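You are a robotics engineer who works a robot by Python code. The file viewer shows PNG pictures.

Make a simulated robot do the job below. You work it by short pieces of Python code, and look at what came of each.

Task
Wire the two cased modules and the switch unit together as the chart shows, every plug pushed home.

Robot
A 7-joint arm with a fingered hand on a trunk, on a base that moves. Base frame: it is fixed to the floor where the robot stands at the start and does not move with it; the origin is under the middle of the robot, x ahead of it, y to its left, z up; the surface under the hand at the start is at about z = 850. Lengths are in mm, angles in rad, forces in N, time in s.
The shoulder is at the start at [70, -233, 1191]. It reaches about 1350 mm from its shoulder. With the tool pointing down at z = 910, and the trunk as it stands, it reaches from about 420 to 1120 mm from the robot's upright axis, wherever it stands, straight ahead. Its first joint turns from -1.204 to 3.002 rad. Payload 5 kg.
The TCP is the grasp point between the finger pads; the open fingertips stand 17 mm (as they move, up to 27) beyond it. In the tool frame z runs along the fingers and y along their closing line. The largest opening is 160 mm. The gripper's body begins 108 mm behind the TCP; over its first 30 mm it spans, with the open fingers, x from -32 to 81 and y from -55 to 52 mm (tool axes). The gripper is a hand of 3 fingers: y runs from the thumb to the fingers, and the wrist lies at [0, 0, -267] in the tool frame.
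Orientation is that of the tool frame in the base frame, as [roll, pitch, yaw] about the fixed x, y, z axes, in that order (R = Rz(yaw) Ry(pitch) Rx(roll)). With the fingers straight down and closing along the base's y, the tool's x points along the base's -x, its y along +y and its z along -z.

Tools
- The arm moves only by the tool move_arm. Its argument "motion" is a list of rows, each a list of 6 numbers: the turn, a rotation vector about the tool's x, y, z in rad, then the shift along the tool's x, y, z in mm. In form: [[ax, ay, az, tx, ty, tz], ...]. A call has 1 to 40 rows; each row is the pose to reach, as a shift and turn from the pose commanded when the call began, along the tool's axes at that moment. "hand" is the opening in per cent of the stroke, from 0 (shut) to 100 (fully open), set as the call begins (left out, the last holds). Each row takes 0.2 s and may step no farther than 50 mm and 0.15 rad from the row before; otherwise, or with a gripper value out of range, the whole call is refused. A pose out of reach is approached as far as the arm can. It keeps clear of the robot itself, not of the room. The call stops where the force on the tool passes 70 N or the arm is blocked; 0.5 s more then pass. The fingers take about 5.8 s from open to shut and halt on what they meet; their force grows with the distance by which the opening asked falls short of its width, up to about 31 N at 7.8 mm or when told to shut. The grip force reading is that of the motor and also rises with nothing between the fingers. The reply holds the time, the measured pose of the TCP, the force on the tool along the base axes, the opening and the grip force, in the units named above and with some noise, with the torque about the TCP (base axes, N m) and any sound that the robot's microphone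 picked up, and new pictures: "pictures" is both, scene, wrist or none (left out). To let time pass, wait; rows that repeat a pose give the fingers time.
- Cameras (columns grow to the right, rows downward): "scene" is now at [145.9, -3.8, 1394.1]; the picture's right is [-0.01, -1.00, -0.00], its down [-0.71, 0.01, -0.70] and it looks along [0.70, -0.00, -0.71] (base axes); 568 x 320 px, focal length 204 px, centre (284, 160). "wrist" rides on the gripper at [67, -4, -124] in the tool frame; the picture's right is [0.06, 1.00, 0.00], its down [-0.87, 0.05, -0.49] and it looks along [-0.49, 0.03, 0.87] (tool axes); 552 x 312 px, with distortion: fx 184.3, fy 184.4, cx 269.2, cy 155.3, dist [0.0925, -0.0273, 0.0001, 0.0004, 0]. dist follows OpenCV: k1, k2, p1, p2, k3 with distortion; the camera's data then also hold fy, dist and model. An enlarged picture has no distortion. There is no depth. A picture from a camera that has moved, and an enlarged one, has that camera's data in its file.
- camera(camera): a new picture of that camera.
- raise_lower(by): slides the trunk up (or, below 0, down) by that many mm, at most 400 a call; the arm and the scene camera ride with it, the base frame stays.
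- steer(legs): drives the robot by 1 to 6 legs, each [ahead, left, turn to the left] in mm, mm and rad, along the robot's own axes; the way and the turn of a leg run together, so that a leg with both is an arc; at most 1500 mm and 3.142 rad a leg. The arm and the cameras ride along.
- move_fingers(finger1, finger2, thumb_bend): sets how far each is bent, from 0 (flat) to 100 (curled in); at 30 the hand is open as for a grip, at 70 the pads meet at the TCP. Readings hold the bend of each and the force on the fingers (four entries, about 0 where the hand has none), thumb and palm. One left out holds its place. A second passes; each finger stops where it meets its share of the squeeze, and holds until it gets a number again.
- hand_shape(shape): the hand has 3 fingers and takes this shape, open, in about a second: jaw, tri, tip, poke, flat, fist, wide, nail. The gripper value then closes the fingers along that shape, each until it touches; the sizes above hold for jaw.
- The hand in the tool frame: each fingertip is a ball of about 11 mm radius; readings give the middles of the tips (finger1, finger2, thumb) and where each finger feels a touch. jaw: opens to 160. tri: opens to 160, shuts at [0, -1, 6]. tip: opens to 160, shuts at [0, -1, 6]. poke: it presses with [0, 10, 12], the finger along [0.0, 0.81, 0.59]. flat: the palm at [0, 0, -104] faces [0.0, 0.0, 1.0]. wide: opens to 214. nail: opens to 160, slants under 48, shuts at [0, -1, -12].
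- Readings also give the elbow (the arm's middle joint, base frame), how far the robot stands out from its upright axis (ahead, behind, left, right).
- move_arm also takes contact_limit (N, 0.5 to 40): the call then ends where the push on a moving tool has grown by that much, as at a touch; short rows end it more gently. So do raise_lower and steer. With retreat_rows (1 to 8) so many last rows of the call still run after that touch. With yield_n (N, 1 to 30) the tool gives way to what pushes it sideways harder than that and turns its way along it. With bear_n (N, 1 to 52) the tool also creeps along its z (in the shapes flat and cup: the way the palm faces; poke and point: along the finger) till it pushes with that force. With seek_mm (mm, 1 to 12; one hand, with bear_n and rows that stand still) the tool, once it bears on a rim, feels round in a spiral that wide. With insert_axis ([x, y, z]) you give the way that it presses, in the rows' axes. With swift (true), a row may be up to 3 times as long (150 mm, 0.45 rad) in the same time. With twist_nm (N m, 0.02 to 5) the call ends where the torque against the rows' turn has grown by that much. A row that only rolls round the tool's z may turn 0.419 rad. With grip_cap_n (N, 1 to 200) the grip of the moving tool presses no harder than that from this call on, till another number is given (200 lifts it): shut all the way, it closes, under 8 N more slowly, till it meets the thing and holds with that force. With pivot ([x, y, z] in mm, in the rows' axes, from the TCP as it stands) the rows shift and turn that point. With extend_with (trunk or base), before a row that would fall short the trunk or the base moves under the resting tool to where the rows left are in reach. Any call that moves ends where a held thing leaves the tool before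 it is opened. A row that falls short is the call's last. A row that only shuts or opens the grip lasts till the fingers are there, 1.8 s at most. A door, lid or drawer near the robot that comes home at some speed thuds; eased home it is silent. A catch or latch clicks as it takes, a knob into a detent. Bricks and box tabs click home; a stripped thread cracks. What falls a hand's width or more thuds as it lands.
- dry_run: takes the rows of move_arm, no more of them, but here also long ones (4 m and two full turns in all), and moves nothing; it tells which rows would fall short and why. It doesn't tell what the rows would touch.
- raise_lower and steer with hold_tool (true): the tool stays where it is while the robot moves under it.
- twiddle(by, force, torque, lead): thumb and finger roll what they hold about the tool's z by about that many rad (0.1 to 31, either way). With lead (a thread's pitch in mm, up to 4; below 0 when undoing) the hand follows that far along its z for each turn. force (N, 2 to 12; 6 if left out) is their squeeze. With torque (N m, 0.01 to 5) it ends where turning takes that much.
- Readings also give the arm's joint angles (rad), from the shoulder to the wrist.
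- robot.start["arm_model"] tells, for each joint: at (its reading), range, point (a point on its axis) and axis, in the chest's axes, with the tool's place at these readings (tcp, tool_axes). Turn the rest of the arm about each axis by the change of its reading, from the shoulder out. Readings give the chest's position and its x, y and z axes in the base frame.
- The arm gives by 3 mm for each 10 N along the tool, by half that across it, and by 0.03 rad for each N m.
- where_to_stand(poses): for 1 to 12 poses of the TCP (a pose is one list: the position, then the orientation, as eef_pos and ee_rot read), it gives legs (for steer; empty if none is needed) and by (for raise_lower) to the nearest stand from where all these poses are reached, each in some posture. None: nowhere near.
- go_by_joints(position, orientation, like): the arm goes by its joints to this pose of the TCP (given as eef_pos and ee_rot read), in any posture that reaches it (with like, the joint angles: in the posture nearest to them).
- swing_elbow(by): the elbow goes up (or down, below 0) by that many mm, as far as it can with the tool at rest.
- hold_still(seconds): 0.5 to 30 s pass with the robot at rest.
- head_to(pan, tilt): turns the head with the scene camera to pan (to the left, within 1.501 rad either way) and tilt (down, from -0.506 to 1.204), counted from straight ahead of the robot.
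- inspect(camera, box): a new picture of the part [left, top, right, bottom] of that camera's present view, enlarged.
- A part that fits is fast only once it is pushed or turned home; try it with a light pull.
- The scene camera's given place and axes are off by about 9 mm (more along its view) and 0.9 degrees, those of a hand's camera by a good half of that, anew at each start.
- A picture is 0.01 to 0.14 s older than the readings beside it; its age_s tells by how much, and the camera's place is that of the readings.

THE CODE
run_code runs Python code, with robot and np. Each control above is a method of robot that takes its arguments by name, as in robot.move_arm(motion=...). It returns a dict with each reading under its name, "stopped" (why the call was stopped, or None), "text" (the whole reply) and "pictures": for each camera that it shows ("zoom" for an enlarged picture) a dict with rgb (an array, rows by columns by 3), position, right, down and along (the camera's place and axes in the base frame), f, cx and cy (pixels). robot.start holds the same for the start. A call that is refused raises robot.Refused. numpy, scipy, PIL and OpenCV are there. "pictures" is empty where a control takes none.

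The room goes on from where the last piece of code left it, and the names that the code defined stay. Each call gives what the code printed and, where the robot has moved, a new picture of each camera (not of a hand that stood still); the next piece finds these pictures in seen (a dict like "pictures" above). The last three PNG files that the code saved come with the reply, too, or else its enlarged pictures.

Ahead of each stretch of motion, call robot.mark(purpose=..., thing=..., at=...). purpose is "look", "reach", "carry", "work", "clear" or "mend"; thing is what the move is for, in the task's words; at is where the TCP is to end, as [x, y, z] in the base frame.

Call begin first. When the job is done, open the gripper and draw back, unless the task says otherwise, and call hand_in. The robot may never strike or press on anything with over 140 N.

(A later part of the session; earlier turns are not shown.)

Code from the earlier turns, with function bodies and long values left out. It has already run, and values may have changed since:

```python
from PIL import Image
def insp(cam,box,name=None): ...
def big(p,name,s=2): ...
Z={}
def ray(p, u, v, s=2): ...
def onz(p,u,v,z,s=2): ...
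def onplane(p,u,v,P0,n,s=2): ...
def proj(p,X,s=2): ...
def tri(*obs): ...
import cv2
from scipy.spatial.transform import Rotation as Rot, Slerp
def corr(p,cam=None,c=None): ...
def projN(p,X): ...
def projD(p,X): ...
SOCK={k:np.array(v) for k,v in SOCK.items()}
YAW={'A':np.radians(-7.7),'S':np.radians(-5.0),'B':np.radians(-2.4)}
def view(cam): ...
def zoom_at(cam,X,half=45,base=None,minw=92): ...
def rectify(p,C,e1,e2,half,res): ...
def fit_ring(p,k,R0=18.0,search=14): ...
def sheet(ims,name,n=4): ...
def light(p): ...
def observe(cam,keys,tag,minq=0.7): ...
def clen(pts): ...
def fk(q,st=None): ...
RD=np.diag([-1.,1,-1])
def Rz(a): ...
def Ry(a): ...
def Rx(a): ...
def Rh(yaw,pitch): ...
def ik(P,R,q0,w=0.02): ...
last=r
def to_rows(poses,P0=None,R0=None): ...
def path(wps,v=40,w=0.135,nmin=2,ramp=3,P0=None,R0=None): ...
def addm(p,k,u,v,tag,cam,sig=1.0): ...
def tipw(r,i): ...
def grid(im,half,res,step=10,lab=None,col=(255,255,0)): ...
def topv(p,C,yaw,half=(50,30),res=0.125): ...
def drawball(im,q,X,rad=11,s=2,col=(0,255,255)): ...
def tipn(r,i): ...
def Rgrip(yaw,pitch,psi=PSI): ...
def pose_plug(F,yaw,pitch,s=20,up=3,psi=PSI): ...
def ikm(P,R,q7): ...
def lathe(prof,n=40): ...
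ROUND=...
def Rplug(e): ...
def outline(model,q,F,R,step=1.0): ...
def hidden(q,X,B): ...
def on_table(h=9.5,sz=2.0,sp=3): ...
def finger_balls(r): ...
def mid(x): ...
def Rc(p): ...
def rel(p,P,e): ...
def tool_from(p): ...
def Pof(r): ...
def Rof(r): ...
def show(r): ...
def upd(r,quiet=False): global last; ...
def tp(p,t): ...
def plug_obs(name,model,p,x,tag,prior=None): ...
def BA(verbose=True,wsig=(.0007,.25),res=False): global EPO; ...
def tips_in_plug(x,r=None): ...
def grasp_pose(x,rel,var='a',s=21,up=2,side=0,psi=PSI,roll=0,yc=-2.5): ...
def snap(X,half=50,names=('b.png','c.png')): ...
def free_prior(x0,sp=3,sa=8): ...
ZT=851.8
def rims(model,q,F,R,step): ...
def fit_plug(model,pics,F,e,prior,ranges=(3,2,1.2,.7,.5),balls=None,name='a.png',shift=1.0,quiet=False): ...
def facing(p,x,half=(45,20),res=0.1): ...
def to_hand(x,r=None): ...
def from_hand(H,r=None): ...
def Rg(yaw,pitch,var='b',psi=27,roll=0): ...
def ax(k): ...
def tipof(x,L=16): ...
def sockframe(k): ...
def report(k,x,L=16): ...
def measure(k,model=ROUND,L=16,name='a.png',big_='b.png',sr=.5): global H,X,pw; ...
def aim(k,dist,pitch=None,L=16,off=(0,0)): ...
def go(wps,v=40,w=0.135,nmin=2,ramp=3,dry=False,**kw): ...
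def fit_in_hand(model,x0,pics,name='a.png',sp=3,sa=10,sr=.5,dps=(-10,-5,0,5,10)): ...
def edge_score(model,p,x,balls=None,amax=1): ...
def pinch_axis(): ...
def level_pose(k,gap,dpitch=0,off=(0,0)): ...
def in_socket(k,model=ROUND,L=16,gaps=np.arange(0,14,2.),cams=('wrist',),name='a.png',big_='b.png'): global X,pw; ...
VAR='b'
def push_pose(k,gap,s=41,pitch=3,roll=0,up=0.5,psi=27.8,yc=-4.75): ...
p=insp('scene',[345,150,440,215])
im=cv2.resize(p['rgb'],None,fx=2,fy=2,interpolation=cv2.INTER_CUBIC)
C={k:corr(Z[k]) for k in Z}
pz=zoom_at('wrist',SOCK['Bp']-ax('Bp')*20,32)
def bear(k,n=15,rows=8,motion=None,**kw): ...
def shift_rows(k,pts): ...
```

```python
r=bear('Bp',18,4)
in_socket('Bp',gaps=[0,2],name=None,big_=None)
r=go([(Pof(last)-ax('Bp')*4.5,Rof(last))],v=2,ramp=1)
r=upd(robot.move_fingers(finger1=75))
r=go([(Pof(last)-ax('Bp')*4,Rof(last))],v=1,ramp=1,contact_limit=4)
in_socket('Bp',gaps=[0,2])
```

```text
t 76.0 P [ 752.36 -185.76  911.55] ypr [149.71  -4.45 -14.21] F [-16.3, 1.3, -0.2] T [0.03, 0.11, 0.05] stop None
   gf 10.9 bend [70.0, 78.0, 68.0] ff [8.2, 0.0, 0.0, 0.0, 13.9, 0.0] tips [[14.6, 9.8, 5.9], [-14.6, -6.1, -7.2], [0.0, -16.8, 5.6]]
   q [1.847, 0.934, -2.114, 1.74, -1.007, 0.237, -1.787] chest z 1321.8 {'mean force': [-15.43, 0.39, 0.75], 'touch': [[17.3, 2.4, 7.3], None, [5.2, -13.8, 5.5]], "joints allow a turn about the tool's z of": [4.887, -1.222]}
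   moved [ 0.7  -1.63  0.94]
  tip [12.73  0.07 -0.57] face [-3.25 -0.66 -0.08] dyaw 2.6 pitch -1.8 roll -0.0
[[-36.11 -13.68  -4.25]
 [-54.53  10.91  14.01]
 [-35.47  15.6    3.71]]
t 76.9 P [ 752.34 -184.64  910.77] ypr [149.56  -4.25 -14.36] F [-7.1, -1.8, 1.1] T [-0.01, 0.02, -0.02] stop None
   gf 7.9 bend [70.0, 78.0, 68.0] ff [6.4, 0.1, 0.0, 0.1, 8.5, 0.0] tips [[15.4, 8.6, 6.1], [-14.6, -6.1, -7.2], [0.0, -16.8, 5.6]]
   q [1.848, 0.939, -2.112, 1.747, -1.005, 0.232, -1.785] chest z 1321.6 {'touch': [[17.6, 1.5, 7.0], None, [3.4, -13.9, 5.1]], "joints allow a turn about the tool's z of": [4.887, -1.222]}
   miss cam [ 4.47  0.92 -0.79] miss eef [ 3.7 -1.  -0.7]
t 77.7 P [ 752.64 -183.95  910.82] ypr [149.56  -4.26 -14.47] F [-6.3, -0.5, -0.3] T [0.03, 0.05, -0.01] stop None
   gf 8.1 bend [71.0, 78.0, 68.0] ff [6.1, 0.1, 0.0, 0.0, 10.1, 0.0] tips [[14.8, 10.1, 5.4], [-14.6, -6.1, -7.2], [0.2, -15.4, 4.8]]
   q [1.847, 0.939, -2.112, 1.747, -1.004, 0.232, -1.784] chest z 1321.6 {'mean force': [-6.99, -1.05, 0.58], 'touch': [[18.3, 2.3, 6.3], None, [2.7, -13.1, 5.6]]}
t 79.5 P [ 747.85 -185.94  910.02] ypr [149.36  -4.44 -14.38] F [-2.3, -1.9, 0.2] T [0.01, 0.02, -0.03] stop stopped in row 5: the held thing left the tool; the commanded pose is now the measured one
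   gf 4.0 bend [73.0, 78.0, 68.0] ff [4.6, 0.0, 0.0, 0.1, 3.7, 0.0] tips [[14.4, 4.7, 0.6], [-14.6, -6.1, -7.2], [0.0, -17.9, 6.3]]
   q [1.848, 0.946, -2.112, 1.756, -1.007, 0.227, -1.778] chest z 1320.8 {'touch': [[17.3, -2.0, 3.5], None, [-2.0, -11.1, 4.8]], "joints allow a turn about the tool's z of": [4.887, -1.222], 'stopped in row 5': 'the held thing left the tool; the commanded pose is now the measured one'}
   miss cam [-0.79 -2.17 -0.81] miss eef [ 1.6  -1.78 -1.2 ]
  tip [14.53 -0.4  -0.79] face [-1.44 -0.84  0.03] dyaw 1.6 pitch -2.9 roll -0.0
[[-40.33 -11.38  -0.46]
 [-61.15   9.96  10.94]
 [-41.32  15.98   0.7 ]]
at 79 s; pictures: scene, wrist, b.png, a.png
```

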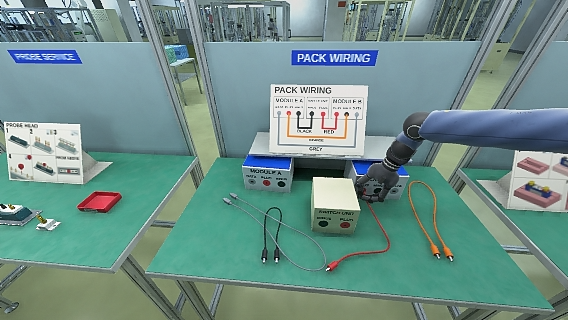

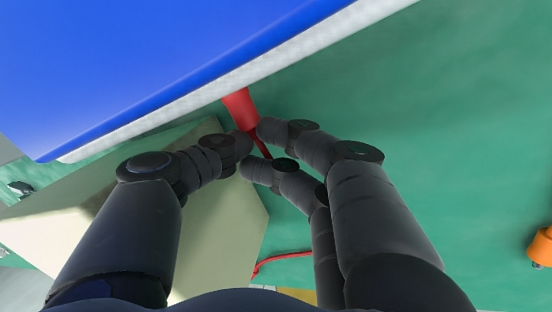

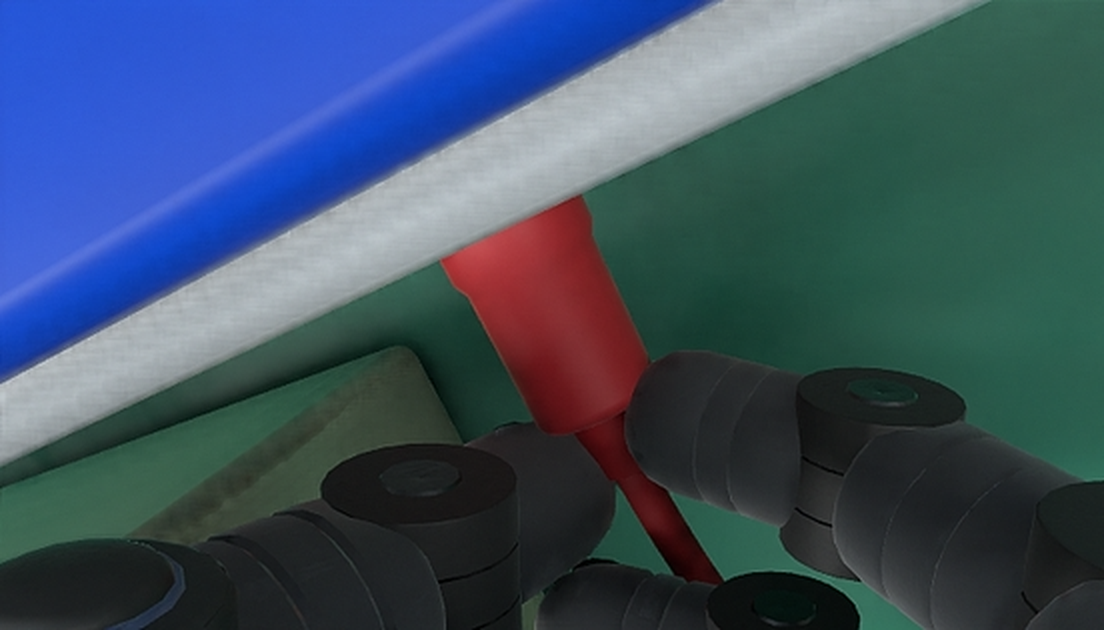

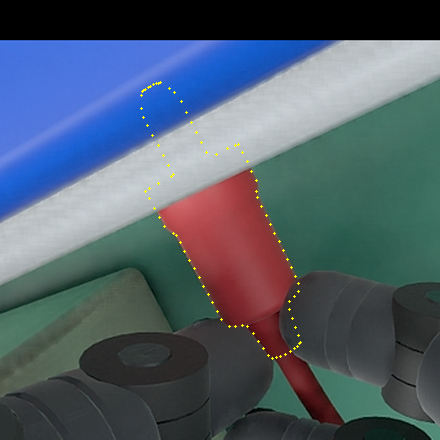

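```python
robot.mark(purpose='clear',thing='red plug in module B PLUS',at=[700,-185,960])
r=upd(robot.move_fingers(finger1=66,thumb_bend=64.2),True)
r=go([(Pof(last)+[-10,-2,22],Rof(last)),(Pof(last)+[-45,-2,48],Rof(last))],v=18,ramp=2)
in_socket('Bp',gaps=[0,2])
pz=zoom_at('wrist',SOCK['Bp']-ax('Bp')*15,30); big(pz,'b.png')
X2=onz(corr(view('scene')),333,264,862,1)
ps=zoom_at('scene',X2,50); big(ps,'c.png')
```

```text
t 82.1 P [ 703.87 -186.81  958.1 ] ypr [149.45  -4.09 -14.48] F [0.0, -0.7, -0.7] T [0.01, 0.0, -0.03] stop None
   gf 0.0 bend [66.0, 79.0, 64.0] ff [0.0, 0.1, 0.1, 0.1, 0.0, 0.0] tips [[14.8, 18.3, 5.7], [-14.8, -7.2, -8.3], [0.3, -23.7, 4.8]]
   q [1.92, 1.023, -2.08, 1.883, -1.082, 0.22, -1.735] chest z 1320.8 {"joints allow a turn about the tool's z of": [4.712, -1.222]}
   miss cam [-0.37  0.53 -1.23] miss eef [-1.5  0.3  0.7]
  tip [14.05 -0.9  -0.3 ] face [-1.95 -0.86 -0.22] dyaw -0.1 pitch -0.3 roll -0.0
[[ -89.24  -25.86   41.2 ]
 [-104.29    6.02   63.11]
 [ -82.46   16.27   53.61]]
at 82 s; pictures: scene, wrist, a.png, b.png, c.png
```

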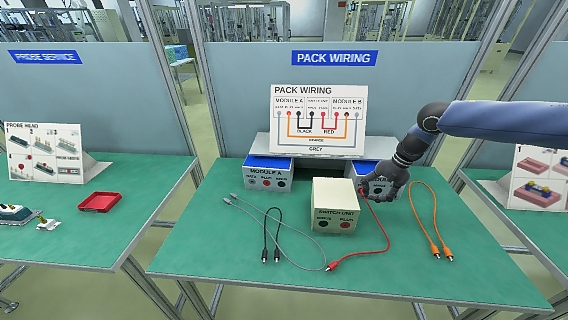

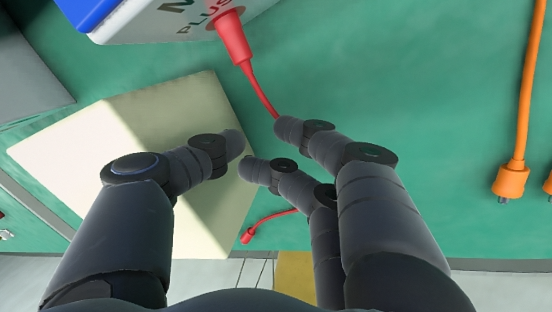

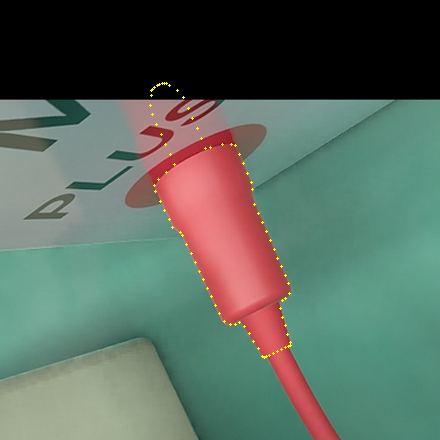

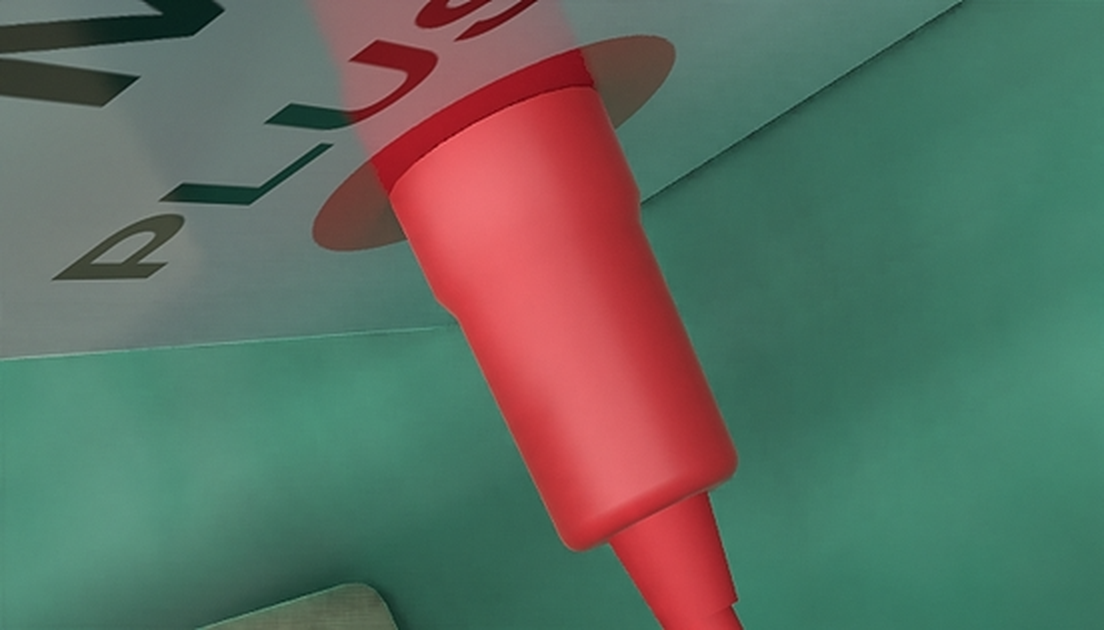

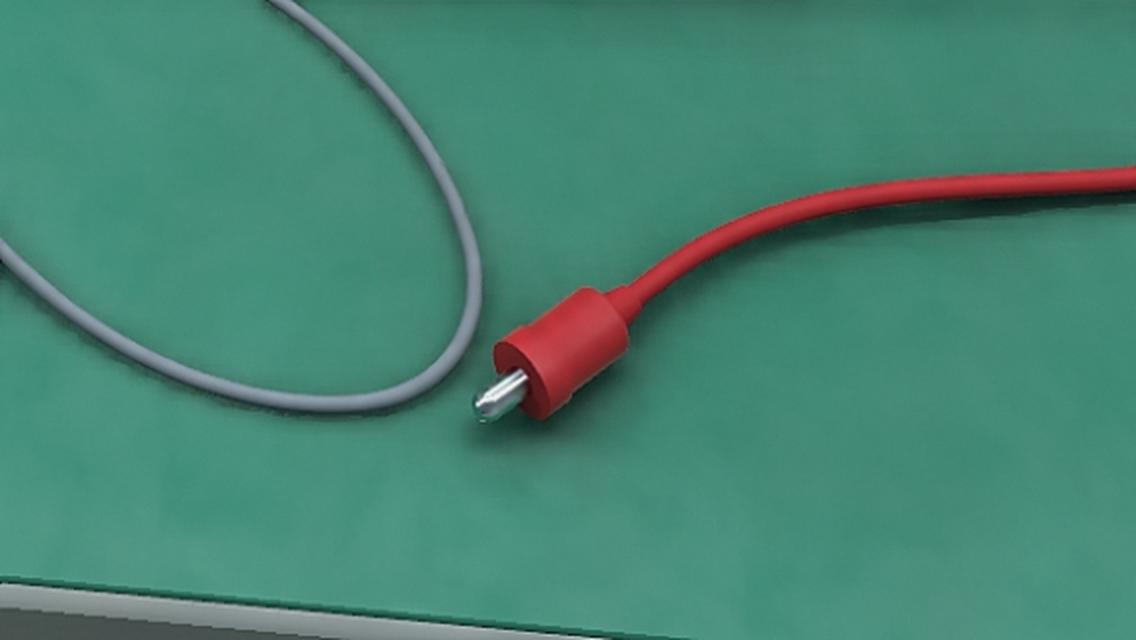

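```python
V=observe('wrist',['Bp'],'w10',minq=2)
X2=onz(corr(ps),524,380,863)
R1=fit_plug(ROUND,[ps],X2,[135,5],lambda y:np.array([(y[2]-30*np.sin(np.radians(y[4]))-ZT-9.4)/.5,(y[4]-5)/10,y[5]/.5]),ranges=(4,3,3,2,1.2,.7,.5),name=None)
def grasp_pose(x,rel,s=24,up=2.5,side=0,psi=24,roll=4,yc=-2.5):
    sg=1 if VAR=='a' else -1
    Rp=Rplug([x[3],x[4],0]); R=Rp@Rx(roll*sg)@Ry(-rel)@Rz(psi if VAR=='a' else 180-psi)@RD
    return x[:3]-Rp[:,0]*s+Rp[:,2]*up+Rp[:,1]*side-R@np.array([-7.5*sg,yc,5.3]),R
def fingers(front=None,thumb=None,rear=None,quiet=False):
    kw={}
    if front is not None: kw['finger2' if VAR=='a' else 'finger1']=front
    if rear is not None: kw['finger1' if VAR=='a' else 'finger2']=rear
    if thumb is not None: kw['thumb_bend']=thumb
    return upd(robot.move_fingers(**kw),quiet)
# follow the commanded pose, so that the arm's own play is not corrected twice
CMD=[Pof(last).copy(),Rof(last).copy()]
def blend(r,g):
    CMD[0]=CMD[0]+g*(0.6*Pof(r)+0.4*np.array(r['eef_pos'])-CMD[0]); CMD[1]=CMD[1]@Rot.from_rotvec(g*Rot.from_matrix(CMD[1].T@Rof(r)).as_rotvec()).as_matrix()
def go(wps,v=40,w=0.135,nmin=2,ramp=3,dry=False,**kw):
    ps=path(wps,v,w,nmin,ramp,P0=CMD[0],R0=CMD[1])
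    if dry:
        st=max(1,int(np.ceil(len(ps)/40))); t=robot.dry_run(motion=to_rows(ps[::-1][::st][::-1],*CMD))['text']; print(len(ps),t.split('\n')[0]); return t.startswith('every')
    assert len(ps)<=40,len(ps)
    d=np.linalg.norm(ps[-1][0]-CMD[0]); r=upd(robot.move_arm(motion=to_rows(ps,*CMD),**kw)); CMD[:]=ps[-1]
    print('   miss cam',Pof(r)-CMD[0],'eef',np.array(r['eef_pos'])-CMD[0],'rot',np.degrees(Rot.from_matrix(Rof(r)@CMD[1].T).as_rotvec()))
    blend(r,1 if r['stopped'] else 0 if np.linalg.norm(r['force'])>3 else 0.5 if d>120 else 0.25)
    return r
VAR='a'; FF=1
P,R=grasp_pose(R1,14)
robot.mark(purpose='reach',thing='red lead, second plug',at=[float(v) for v in P])
fingers(front=63.5,rear=81,thumb=64.5)
W=[([570,-165,965],Rg(128,10,'a',24)),(P+[0,0,45],R)]
if go(W+[(P,R)],dry=True):
    r=go(W,v=35)
    pw=zoom_at('wrist',mid(R1),50); big(pw,'b.png'); print(tips_in_plug(R1))
```

```text
w10 wrist Bp q 0.79 R 19.01 [ 0.1   2.25 -8.22]
plug F [481.7   12.19 863.2 ] ypr [123.79   3.72   0.  ] sd [0.36 0.2  0.67 0.4  0.83 0.5 ] shift [] cost 2.9
t 83.0 P [ 705.36 -186.54  958.38] ypr [149.48  -4.23 -14.45] F [0.8, -0.1, -0.4] T [0.01, 0.01, 0.01] stop None
   gf 0.0 bend [80.0, 63.0, 64.0] ff [0.0, 0.0, 0.1, 0.0, 0.1, 0.1] tips [[14.5, -10.1, -9.2], [-14.2, 24.2, 5.9], [0.3, -23.7, 4.8]]
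   q [1.92, 1.021, -2.082, 1.881, -1.082, 0.222, -1.737] chest z 1320.8 {'mean force': [-0.12, 0.1, -0.03]}
12 every row is in reach
t 85.9 P [498.44 -14.96 912.23] ypr [148.13 -17.76  -3.6 ] F [0.5, 0.4, 0.5] T [0.02, 0.01, -0.06] stop None
   gf 0.1 bend [81.0, 63.0, 64.0] ff [0.0, 0.1, 0.1, 0.0, 0.0, 0.1] tips [[14.6, -10.9, -12.1], [-14.2, 24.2, 5.9], [0.3, -23.7, 4.8]]
   q [1.827, 0.846, -2.063, 2.222, -1.079, 0.229, -1.236] chest z 1321.2 {"joints allow a turn about the tool's z of": [4.189, -1.745]}
   miss cam [-2.55 -0.09  0.51] eef [-2.19 -0.73  0.97] rot [-0.04 -0.04  0.15]
[[-40.14 -15.38  59.46]
 [-24.23  29.35  47.99]
 [-18.32 -20.35  47.09]]
at 86 s; pictures: scene, wrist, b.png
```

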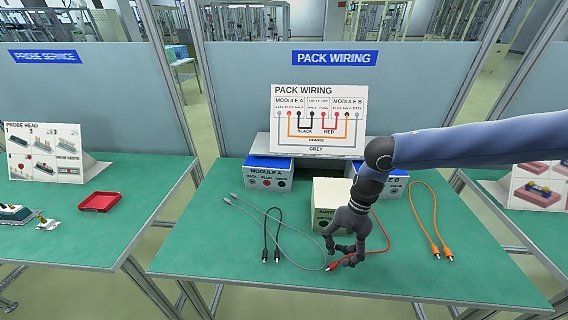

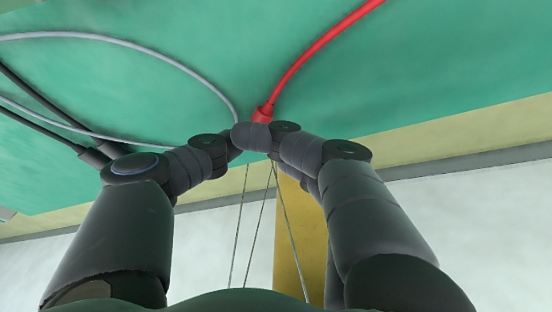

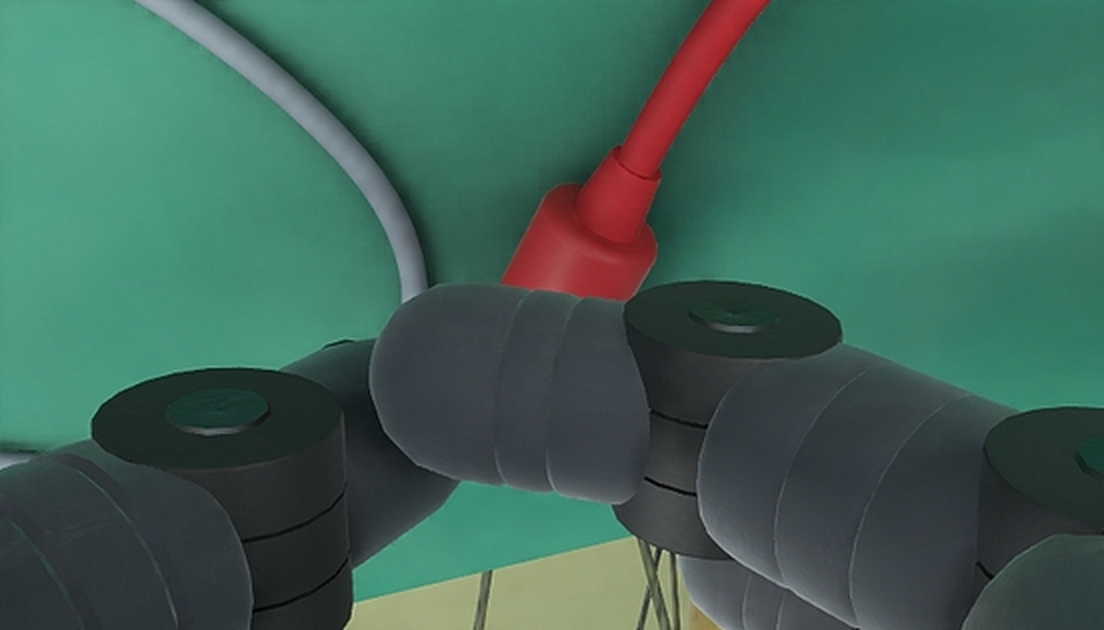

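```python
def tprior(y): return np.array([(y[2]-30*np.sin(np.radians(max(y[4],0)))-ZT-9.6)/.5,(y[4]-4)/8,y[5]/.5])
ps=zoom_at('scene',mid(R1),50)
R1=fit_plug(ROUND,[pw,ps],R1[:3],R1[3:],tprior,ranges=(4,3,3,2,1.2,.7,.5),balls=finger_balls(last))
print('grey',[Rplug(R1[3:]).T@(onz(corr(pw),u,v,ZT+2)-R1[:3]) for u,v in [(413,280),(395,220),(350,160)]])
P,R=grasp_pose(R1,13,up=0)
r=go([(P+[0,0,22],R),(P+[0,0,8],R),(P,R)],v=4.5,contact_limit=2.5)
print(tips_in_plug(R1),[tipw(r,i)[2] for i in range(3)])
pw,ps=snap(mid(R1))
```

```text
plug F [482.1   12.42 863.32] ypr [123.87   3.68   0.  ] sd [0.29 0.3  0.56 0.37 0.76 0.5 ] shift [0.37 0.45] cost 5.6
grey [array([ -1.09, -20.57,  -9.47]), array([-10.61, -26.99,  -8.85]), array([-17.32, -36.51,  -8.42])]
t 89.2 P [503.4  -13.62 869.24] ypr [147.88 -17.21  -3.09] F [0.3, 0.6, 0.9] T [0.04, 0.02, -0.01] stop stopped in row 14: the force on the tool changed by as much as was asked; the commanded pose now lies on the row's line, as far along as the tool got
   gf 0.4 bend [81.0, 63.0, 64.0] ff [0.0, 0.0, 0.1, 0.0, 1.2, 0.0] tips [[14.6, -10.9, -12.1], [-14.2, 24.2, 5.9], [0.3, -23.7, 4.8]]
   q [1.758, 0.822, -2.08, 2.185, -1.058, 0.162, -1.262] chest z 1321.2 {'touch': [None, None, [8.0, -24.4, 16.0]], "joints allow a turn about the tool's z of": [4.189, -1.745], 'stopped in row 14': "the force on the tool changed by as much as was asked; the commanded pose now lies on the row's line, as far along as the tool got"}
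   miss cam [2.07 0.81 4.71] eef [1.28 0.53 3.17] rot [ 0.12  0.34 -0.1 ]
[[-44.52 -19.72  16.6 ]
 [-28.59  25.     5.1 ]
 [-22.86 -24.72   3.96]] [np.float64(877.0249657413943), np.float64(866.569569989855), np.float64(865.7968513494543)]
at 89 s; pictures: scene, wrist, a.png, b.png, c.png
```

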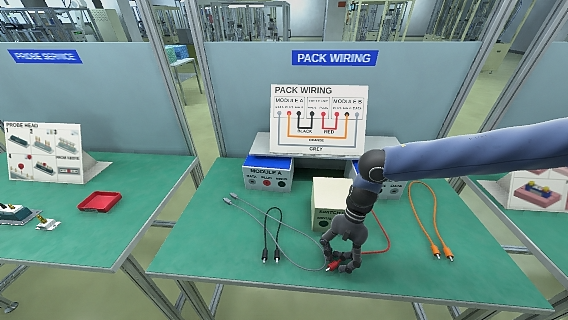

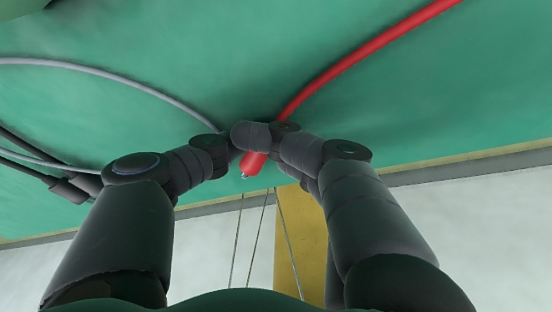

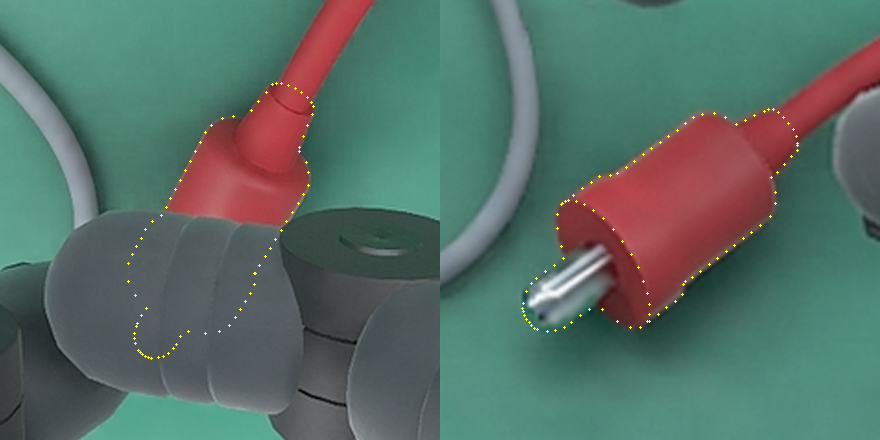

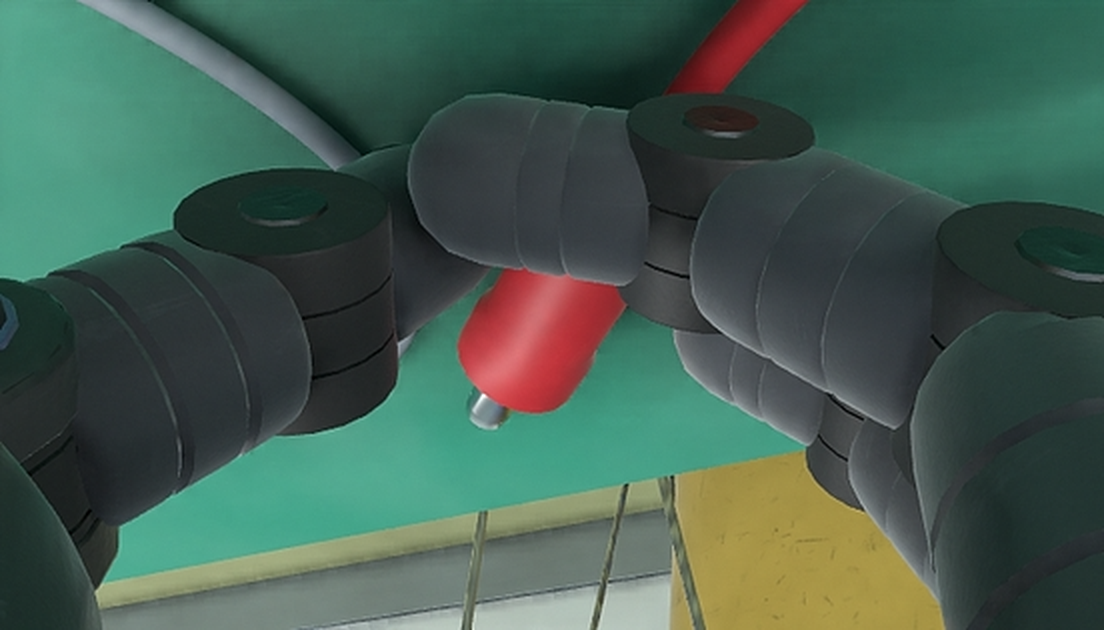

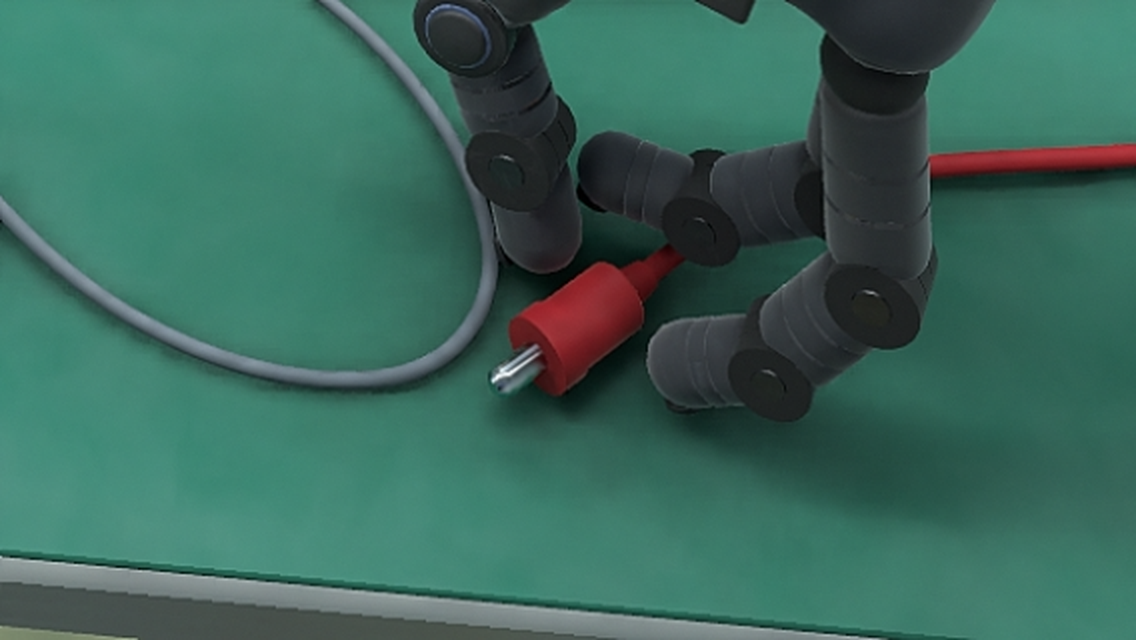

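```python
fingers(front=75,thumb=68.6)
pw,ps=snap(mid(R1),names=(None,'c.png'))
X=fit_in_hand(ROUND,R1,[pw,ps],dps=(0,)); H=to_hand(X); print(H[0],H[1][:,0]); print(tips_in_plug(X))
```

```text
t 90.0 P [503.5  -14.97 870.11] ypr [148.03 -17.08  -3.3 ] F [1.3, -0.4, 6.6] T [0.19, -0.1, 0.01] stop None
   gf 13.8 bend [80.0, 71.0, 68.0] ff [0.0, 9.5, 0.0, 0.0, 18.1, 0.0] tips [[15.8, -9.9, -11.3], [-15.2, 9.3, 2.8], [0.0, -19.2, 7.3]]
   q [1.759, 0.826, -2.079, 2.187, -1.056, 0.162, -1.264] chest z 1321.3 {'mean force': [0.72, 0.42, 4.01], 'touch': [None, [-10.1, 6.4, 12.4], [1.7, -15.6, 12.8]]}
plug F [485.07  13.55 862.23] ypr [123.01   4.39   0.01] sd [0.58 0.52 0.56 0.64 1.   0.5 ] shift [-0.17 -0.27] cost 3.7
[-27.07 -13.45  17.36] [-0.89 -0.41  0.22]
[[-45.64 -16.15  18.11]
 [-23.    14.9   10.95]
 [-23.81 -16.91   3.8 ]]
at 90 s; pictures: scene, wrist, c.png, a.png
```

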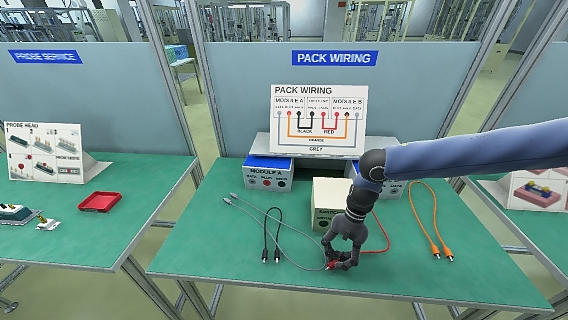

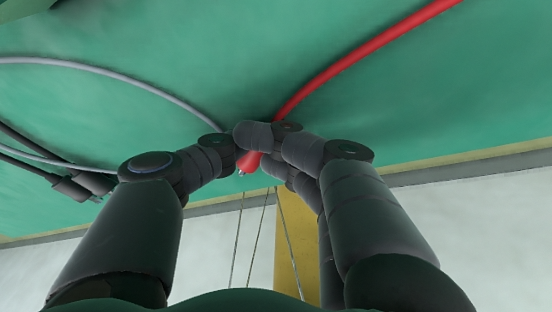

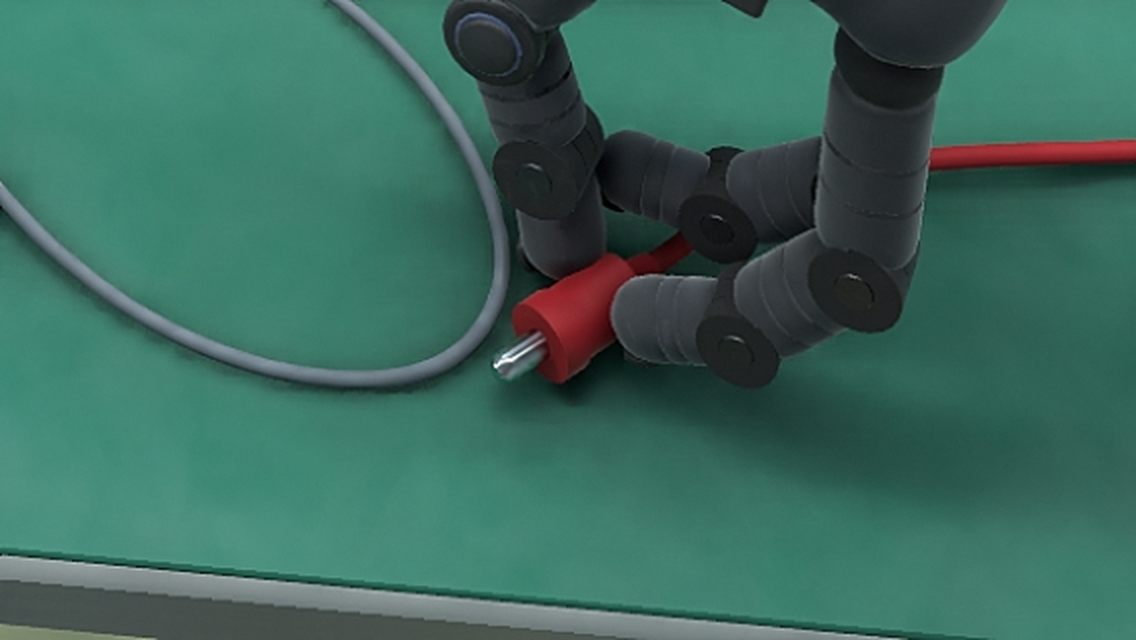

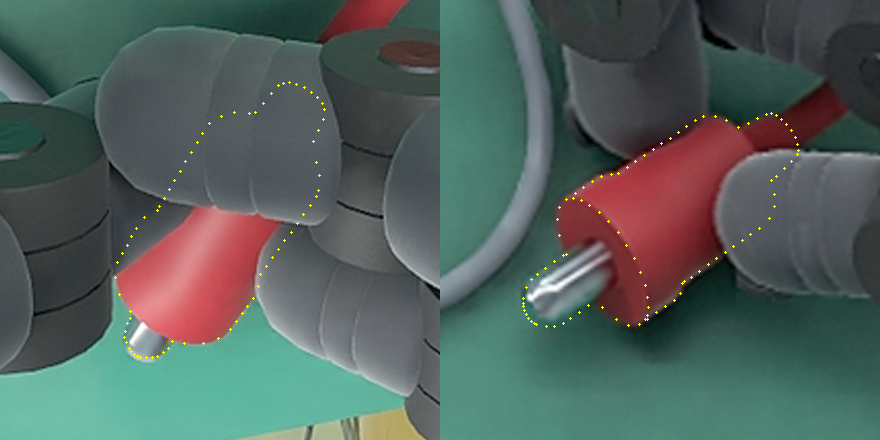

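```python
def grasp_pose(x,pitch=1,s=23,zc=11.5,side=0,psi=25,roll=2,yc=1.5):
    sg=1 if VAR=='a' else -1
    R=Rz(x[3])@Rx(roll*sg)@Ry(-pitch)@Rz(psi if VAR=='a' else 180-psi)@RD
    c=x[:3]-Rplug(x[3:])[:,0]*s+Rz(x[3])[:,1]*side; c[2]=ZT+zc
    return c-R@np.array([-7.5*sg,yc,5.3]),R
R1=X.copy(); P,R=grasp_pose(R1)
robot.mark(purpose='mend',thing='red lead, second plug',at=[float(v) for v in P])
fingers(front=62,thumb=65.3,quiet=True)
r=go([(P+[0,0,20],R)],v=10,w=0.1,ramp=2)
fingers(rear=60)
pw,ps=snap(mid(R1),names=(None,None))
R1=fit_plug(ROUND,[pw,ps],R1[:3],R1[3:],tprior,ranges=(5,4,3,3,2,1.2,.7,.5),balls=finger_balls(last)); print(tips_in_plug(R1))
```

```text
t 92.5 P [505.3   -9.61 889.59] ypr [147.82  -1.58   1.14] F [0.4, -1.8, 0.6] T [-0.02, -0.01, -0.01] stop None
   gf 0.0 bend [81.0, 62.0, 64.0] ff [0.1, 0.0, 0.1, 0.0, 0.0, 0.1] tips [[15.3, -11.5, -12.1], [-15.3, 26.0, 5.7], [0.1, -30.7, 8.4]]
   q [1.822, 0.691, -2.082, 2.304, -1.189, -0.054, -1.035] chest z 1321.3 {"joints allow a turn about the tool's z of": [4.014, -1.92]}
   miss cam [ 0.39 -1.25  1.26] eef [-0.72 -1.04  1.27] rot [ 0.12 -0.28 -0.15]
t 93.5 P [505.37  -9.21 889.33] ypr [147.88  -1.61   1.18] F [-0.7, 0.2, -0.3] T [-0.01, 0.04, -0.01] stop None
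   gf 0.1 bend [61.0, 62.0, 64.0] ff [0.0, 0.0, 0.0, 0.1, 0.1, 0.0] tips [[14.6, 28.7, 6.1], [-15.3, 26.0, 5.7], [0.1, -30.7, 8.4]]
   q [1.82, 0.689, -2.082, 2.304, -1.189, -0.052, -1.035] chest z 1321.3 {'mean force': [-0.12, 0.0, 0.06]}
plug F [483.94  11.73 865.32] ypr [125.7    7.38   0.  ] sd [0.22 0.18 0.44 0.25 0.59 0.5 ] shift [0.69 1.5 ] cost 11.0
[[-50.99  16.05  24.85]
 [-22.38  24.82  22.34]
 [-15.77 -33.39  17.14]]
at 94 s; pictures: scene, wrist, a.png
```

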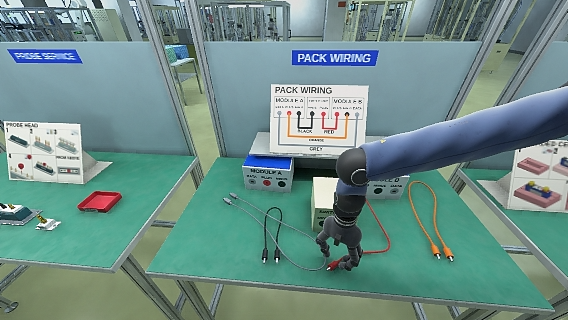

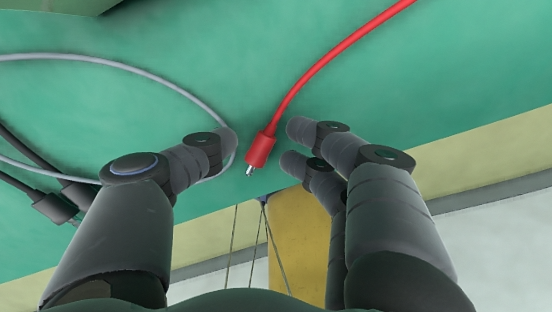

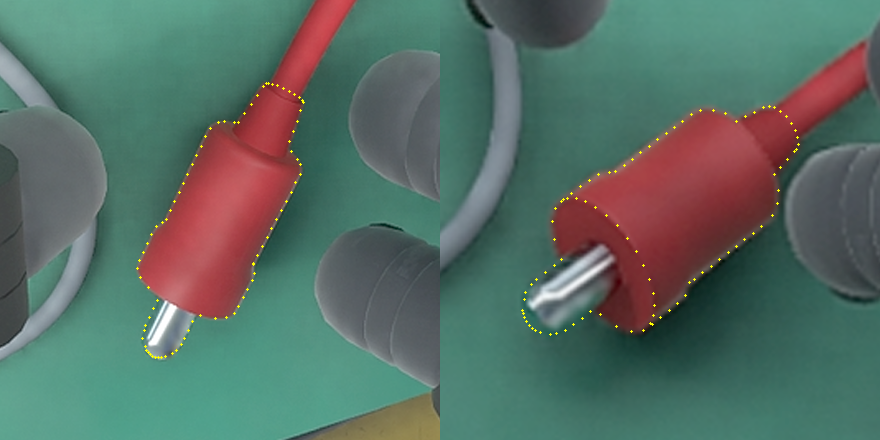

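```python
P,R=grasp_pose(R1,pitch=2,zc=10)
r=go([(P+[0,0,17],R)],v=3,hand=20)
fingers(front=62.5,rear=59,thumb=65.3)
r=go([(P+[0,0,8],R),(P,R)],v=3.5,ramp=2,contact_limit=3)
print(tips_in_plug(R1),[tipw(r,i)[2] for i in range(3)])
pw,ps=snap(mid(R1),names=(None,'c.png'))
```

```text
t 94.6 P [504.73  -8.28 884.07] ypr [150.62  -2.39   0.94] F [-0.1, -0.4, 0.3] T [0.01, 0.01, 0.01] stop None
   gf 0.0 bend [62.0, 62.0, 61.0] ff [0.0, 0.0, 0.0, 0.0, 0.0, 0.0] tips [[15.4, 27.0, 5.5], [-15.3, 26.0, 5.7], [0.4, -28.5, 3.4]]
   q [1.81, 0.693, -2.084, 2.293, -1.182, -0.049, -1.094] chest z 1321.3 {"joints allow a turn about the tool's z of": [4.014, -1.92]}
   miss cam [-0.04  0.92  0.35] eef [-0.67 -0.4   0.68] rot [-0.11 -0.24 -0.02]
t 95.5 P [504.57  -8.49 884.05] ypr [150.62  -2.37   0.94] F [-0.2, -0.1, 0.0] T [-0.02, 0.01, 0.01] stop None
   gf 0.0 bend [59.0, 62.0, 64.0] ff [0.0, 0.0, 0.1, 0.0, 0.0, 0.0] tips [[14.9, 33.1, 6.7], [-15.3, 26.0, 5.7], [0.1, -22.3, 3.9]]
   q [1.81, 0.693, -2.084, 2.295, -1.182, -0.049, -1.094] chest z 1321.3 {'mean force': [0.0, 0.24, 0.11]}
t 97.5 P [504.08 -10.02 869.85] ypr [150.68  -2.23   0.79] F [-0.8, -0.9, 6.6] T [0.09, -0.11, 0.02] stop stopped in row 7: the force on the tool changed by as much as was asked; the commanded pose now lies on the row's line, as far along as the tool got
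   gf 3.4 bend [59.0, 62.0, 67.0] ff [0.1, 0.0, 0.0, 0.0, 6.3, 0.0] tips [[14.8, 32.4, 7.1], [-15.3, 26.0, 5.7], [-0.3, -21.5, 6.1]]
   q [1.798, 0.689, -2.101, 2.285, -1.164, -0.073, -1.105] chest z 1320.1 {'touch': [None, None, [7.3, -24.2, 20.1]], "joints allow a turn about the tool's z of": [4.014, -1.92], 'stopped in row 7': "the force on the tool changed by as much as was asked; the commanded pose now lies on the row's line, as far along as the tool got"}
   miss cam [-0.69 -0.82  3.13] eef [-1.37 -1.4   3.88] rot [-0.05 -0.47  0.03]
[[-56.19  19.65   4.55]
 [-26.19  26.52   3.17]
 [-19.95 -22.84   0.71]] [np.float64(862.6212585226189), np.float64(865.101139704258), np.float64(863.4684864569351)]
at 98 s; pictures: scene, wrist, c.png
```

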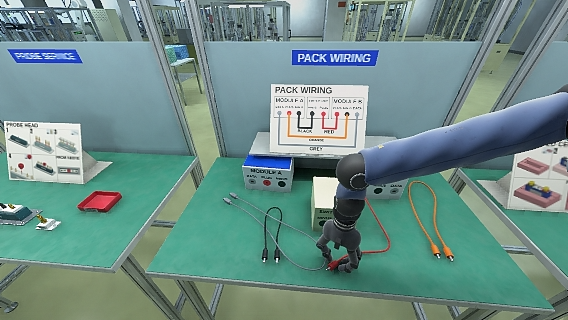

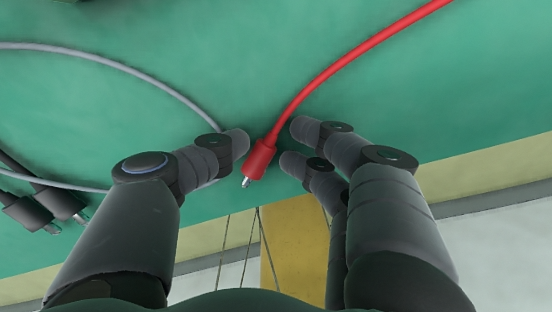

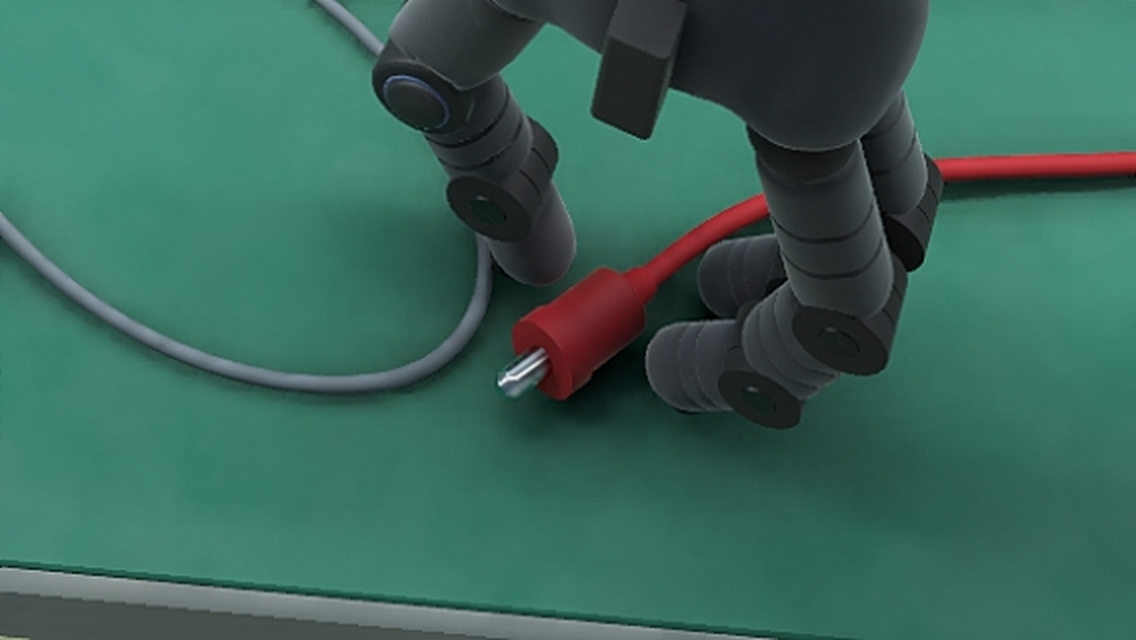

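```python
ZT=850.8
robot.mark(purpose='reach',thing='red lead, second plug',at=[float(v) for v in Pof(last)])
fingers(front=70,thumb=68.8)
pw,ps=snap(mid(R1),names=(None,None))
X=fit_in_hand(ROUND,R1,[pw,ps],dps=(0,)); H=to_hand(X); print(H[0],H[1][:,0]); print(tips_in_plug(X))
```

```text
t 98.8 P [504.08 -11.35 870.37] ypr [150.62  -2.36   1.23] F [-1.4, -1.7, 4.0] T [-0.05, 0.04, -0.01] stop None
   gf 6.6 bend [59.0, 68.0, 65.0] ff [0.0, 8.5, 0.0, 0.0, 4.7, 0.0] tips [[14.3, 33.4, 5.6], [-14.7, 13.6, 8.3], [-0.3, -18.8, 3.1]]
   q [1.796, 0.686, -2.101, 2.283, -1.168, -0.068, -1.103] chest z 1319.9 {'mean force': [0.16, -0.69, 5.16], 'touch': [None, [-10.0, 9.1, 15.2], [-4.5, -11.5, 6.8]]}
plug F [486.33  14.34 866.08] ypr [123.06   7.34  -0.  ] sd [0.39 0.25 0.6  0.33 1.11 0.5 ] shift [0.06 0.57] cost 4.1
[-27.87 -13.8    5.14] [-0.88 -0.46 -0.1 ]
[[-58.88  22.33   6.39]
 [-24.48  18.3    0.02]
 [-21.88 -17.26   3.62]]
at 99 s; pictures: scene, wrist, a.png
```

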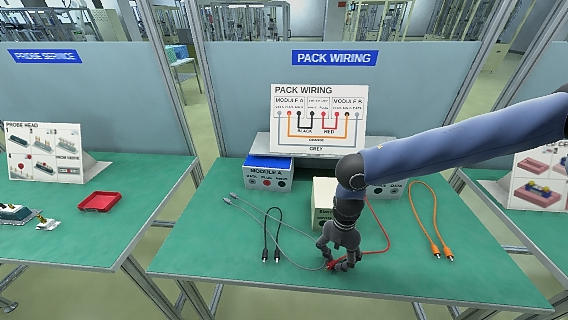

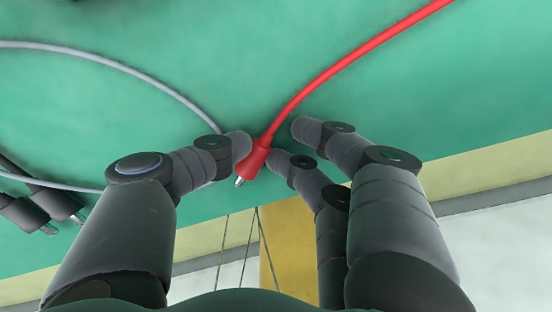

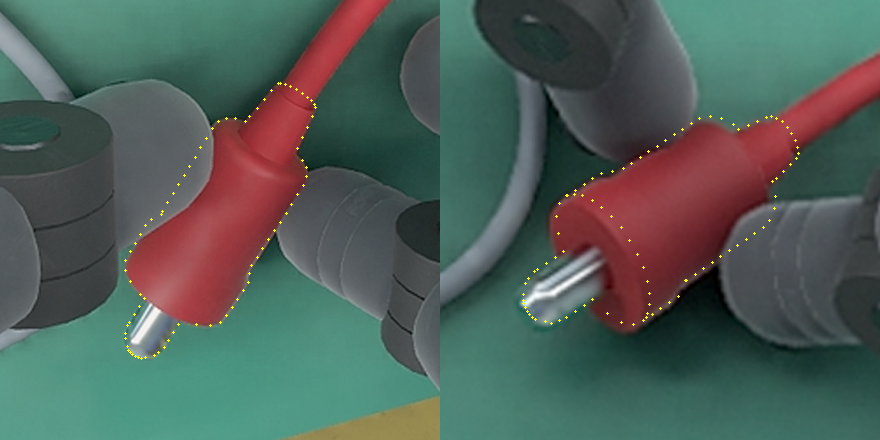

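```python
fingers(front=72,thumb=71)
def aim(k,dist,hp=4,L=16,off=(0,0),roll=0):
    # hand leaned back by hp degrees, plug heading along the socket, tip on its axis
    a=H[1][:,0]; b=RD@a; R=sockframe(k)@Rx(roll)@Ry(-hp)@Rz(-np.degrees(np.arctan2(b[1],b[0])))@RD
    b=sockframe(k).T@R@a; R=Rz(-np.degrees(np.arctan2(b[1],b[0])))@R
    return SOCK[k]+sockframe(k)@np.array([-dist,off[0],off[1]])-R@(H[0]+a*L),R
P,R=aim('Sp',14,hp=5)
robot.mark(purpose='carry',thing='red lead, second plug, to switch unit PLUS',at=[float(v) for v in P+ax('Sp')*30])
CMD[:]=[Pof(last)-[0,0,1],Rof(last)]
W=[(CMD[0]+[2,-6,28],Rz(-12)@CMD[1]),(P-ax('Sp')*30+[0,3,3],Rz(18)@R),(P,R)]
if go(W,dry=True):
    r=go(W,v=14,w=0.13)
    measure('Sp'); V=observe('wrist',['Sp'],'w11',minq=2); print(tips_in_plug(X))
    ps=zoom_at('scene',SOCK['Sp']-ax('Sp')*30,50); big(ps,'c.png')
```

```text
t 100.1 P [504.9   -8.79 870.77] ypr [150.6   -2.38   1.11] F [1.1, 1.7, 6.3] T [-0.07, 0.09, 0.01] stop None
   gf 22.0 bend [59.0, 64.0, 69.0] ff [0.0, 25.5, 0.0, 0.0, 18.7, 0.1] tips [[14.3, 33.4, 5.6], [-14.2, 21.5, 8.9], [-0.2, -9.4, 0.8]]
   q [1.798, 0.686, -2.1, 2.285, -1.166, -0.068, -1.103] chest z 1320.0 {'mean force': [0.48, 1.17, 7.46], 'touch': [None, [-10.8, 16.6, 12.2], [-5.6, -1.0, 4.3]]}
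20 every row is in reach
t 105.0 P [555.87 -63.31 904.37] ypr [22.59 -4.14 -2.28] F [0.1, 0.4, 0.6] T [0.02, 0.0, 0.04] stop None
   gf 15.4 bend [59.0, 63.0, 68.0] ff [0.0, 16.1, 0.0, 0.0, 15.3, 0.0] tips [[14.3, 33.4, 5.6], [-15.4, 22.1, 9.6], [0.1, -7.8, -0.2]]
   q [1.817, 0.813, -2.039, 2.274, -1.241, -0.14, 1.018] chest z 1320.7 {'touch': [None, [-12.3, 15.3, 9.2], [-4.0, -1.4, 3.2]], "joints allow a turn about the tool's z of": [1.92, -4.014]}
   miss cam [-1.63 -1.2  -0.31] eef [-1.61 -0.08 -1.38] rot [-0.1   0.29  0.31]
plug F [586.69 -64.67 899.6 ] ypr [-1.66  6.09 -2.33] sd [0.72 0.43 0.99 0.87 2.03 0.5 ] shift [] cost 1.1
  tip [-15.97   0.49  -3.96] face [-31.85  -0.47  -5.66] dyaw 3.5 pitch 6.1 roll -2.3
  H [-27.51 -12.81   7.28] [-0.91 -0.41 -0.02]
w11 wrist Sp q 0.78 R 18.60 [ 0.    0.05 -1.68]
[[-57.02  25.04   2.89]
 [-25.41  26.87  -1.89]
 [-27.05  -6.69   8.18]]
at 105 s; pictures: scene, wrist, b.png, a.png, c.png
```

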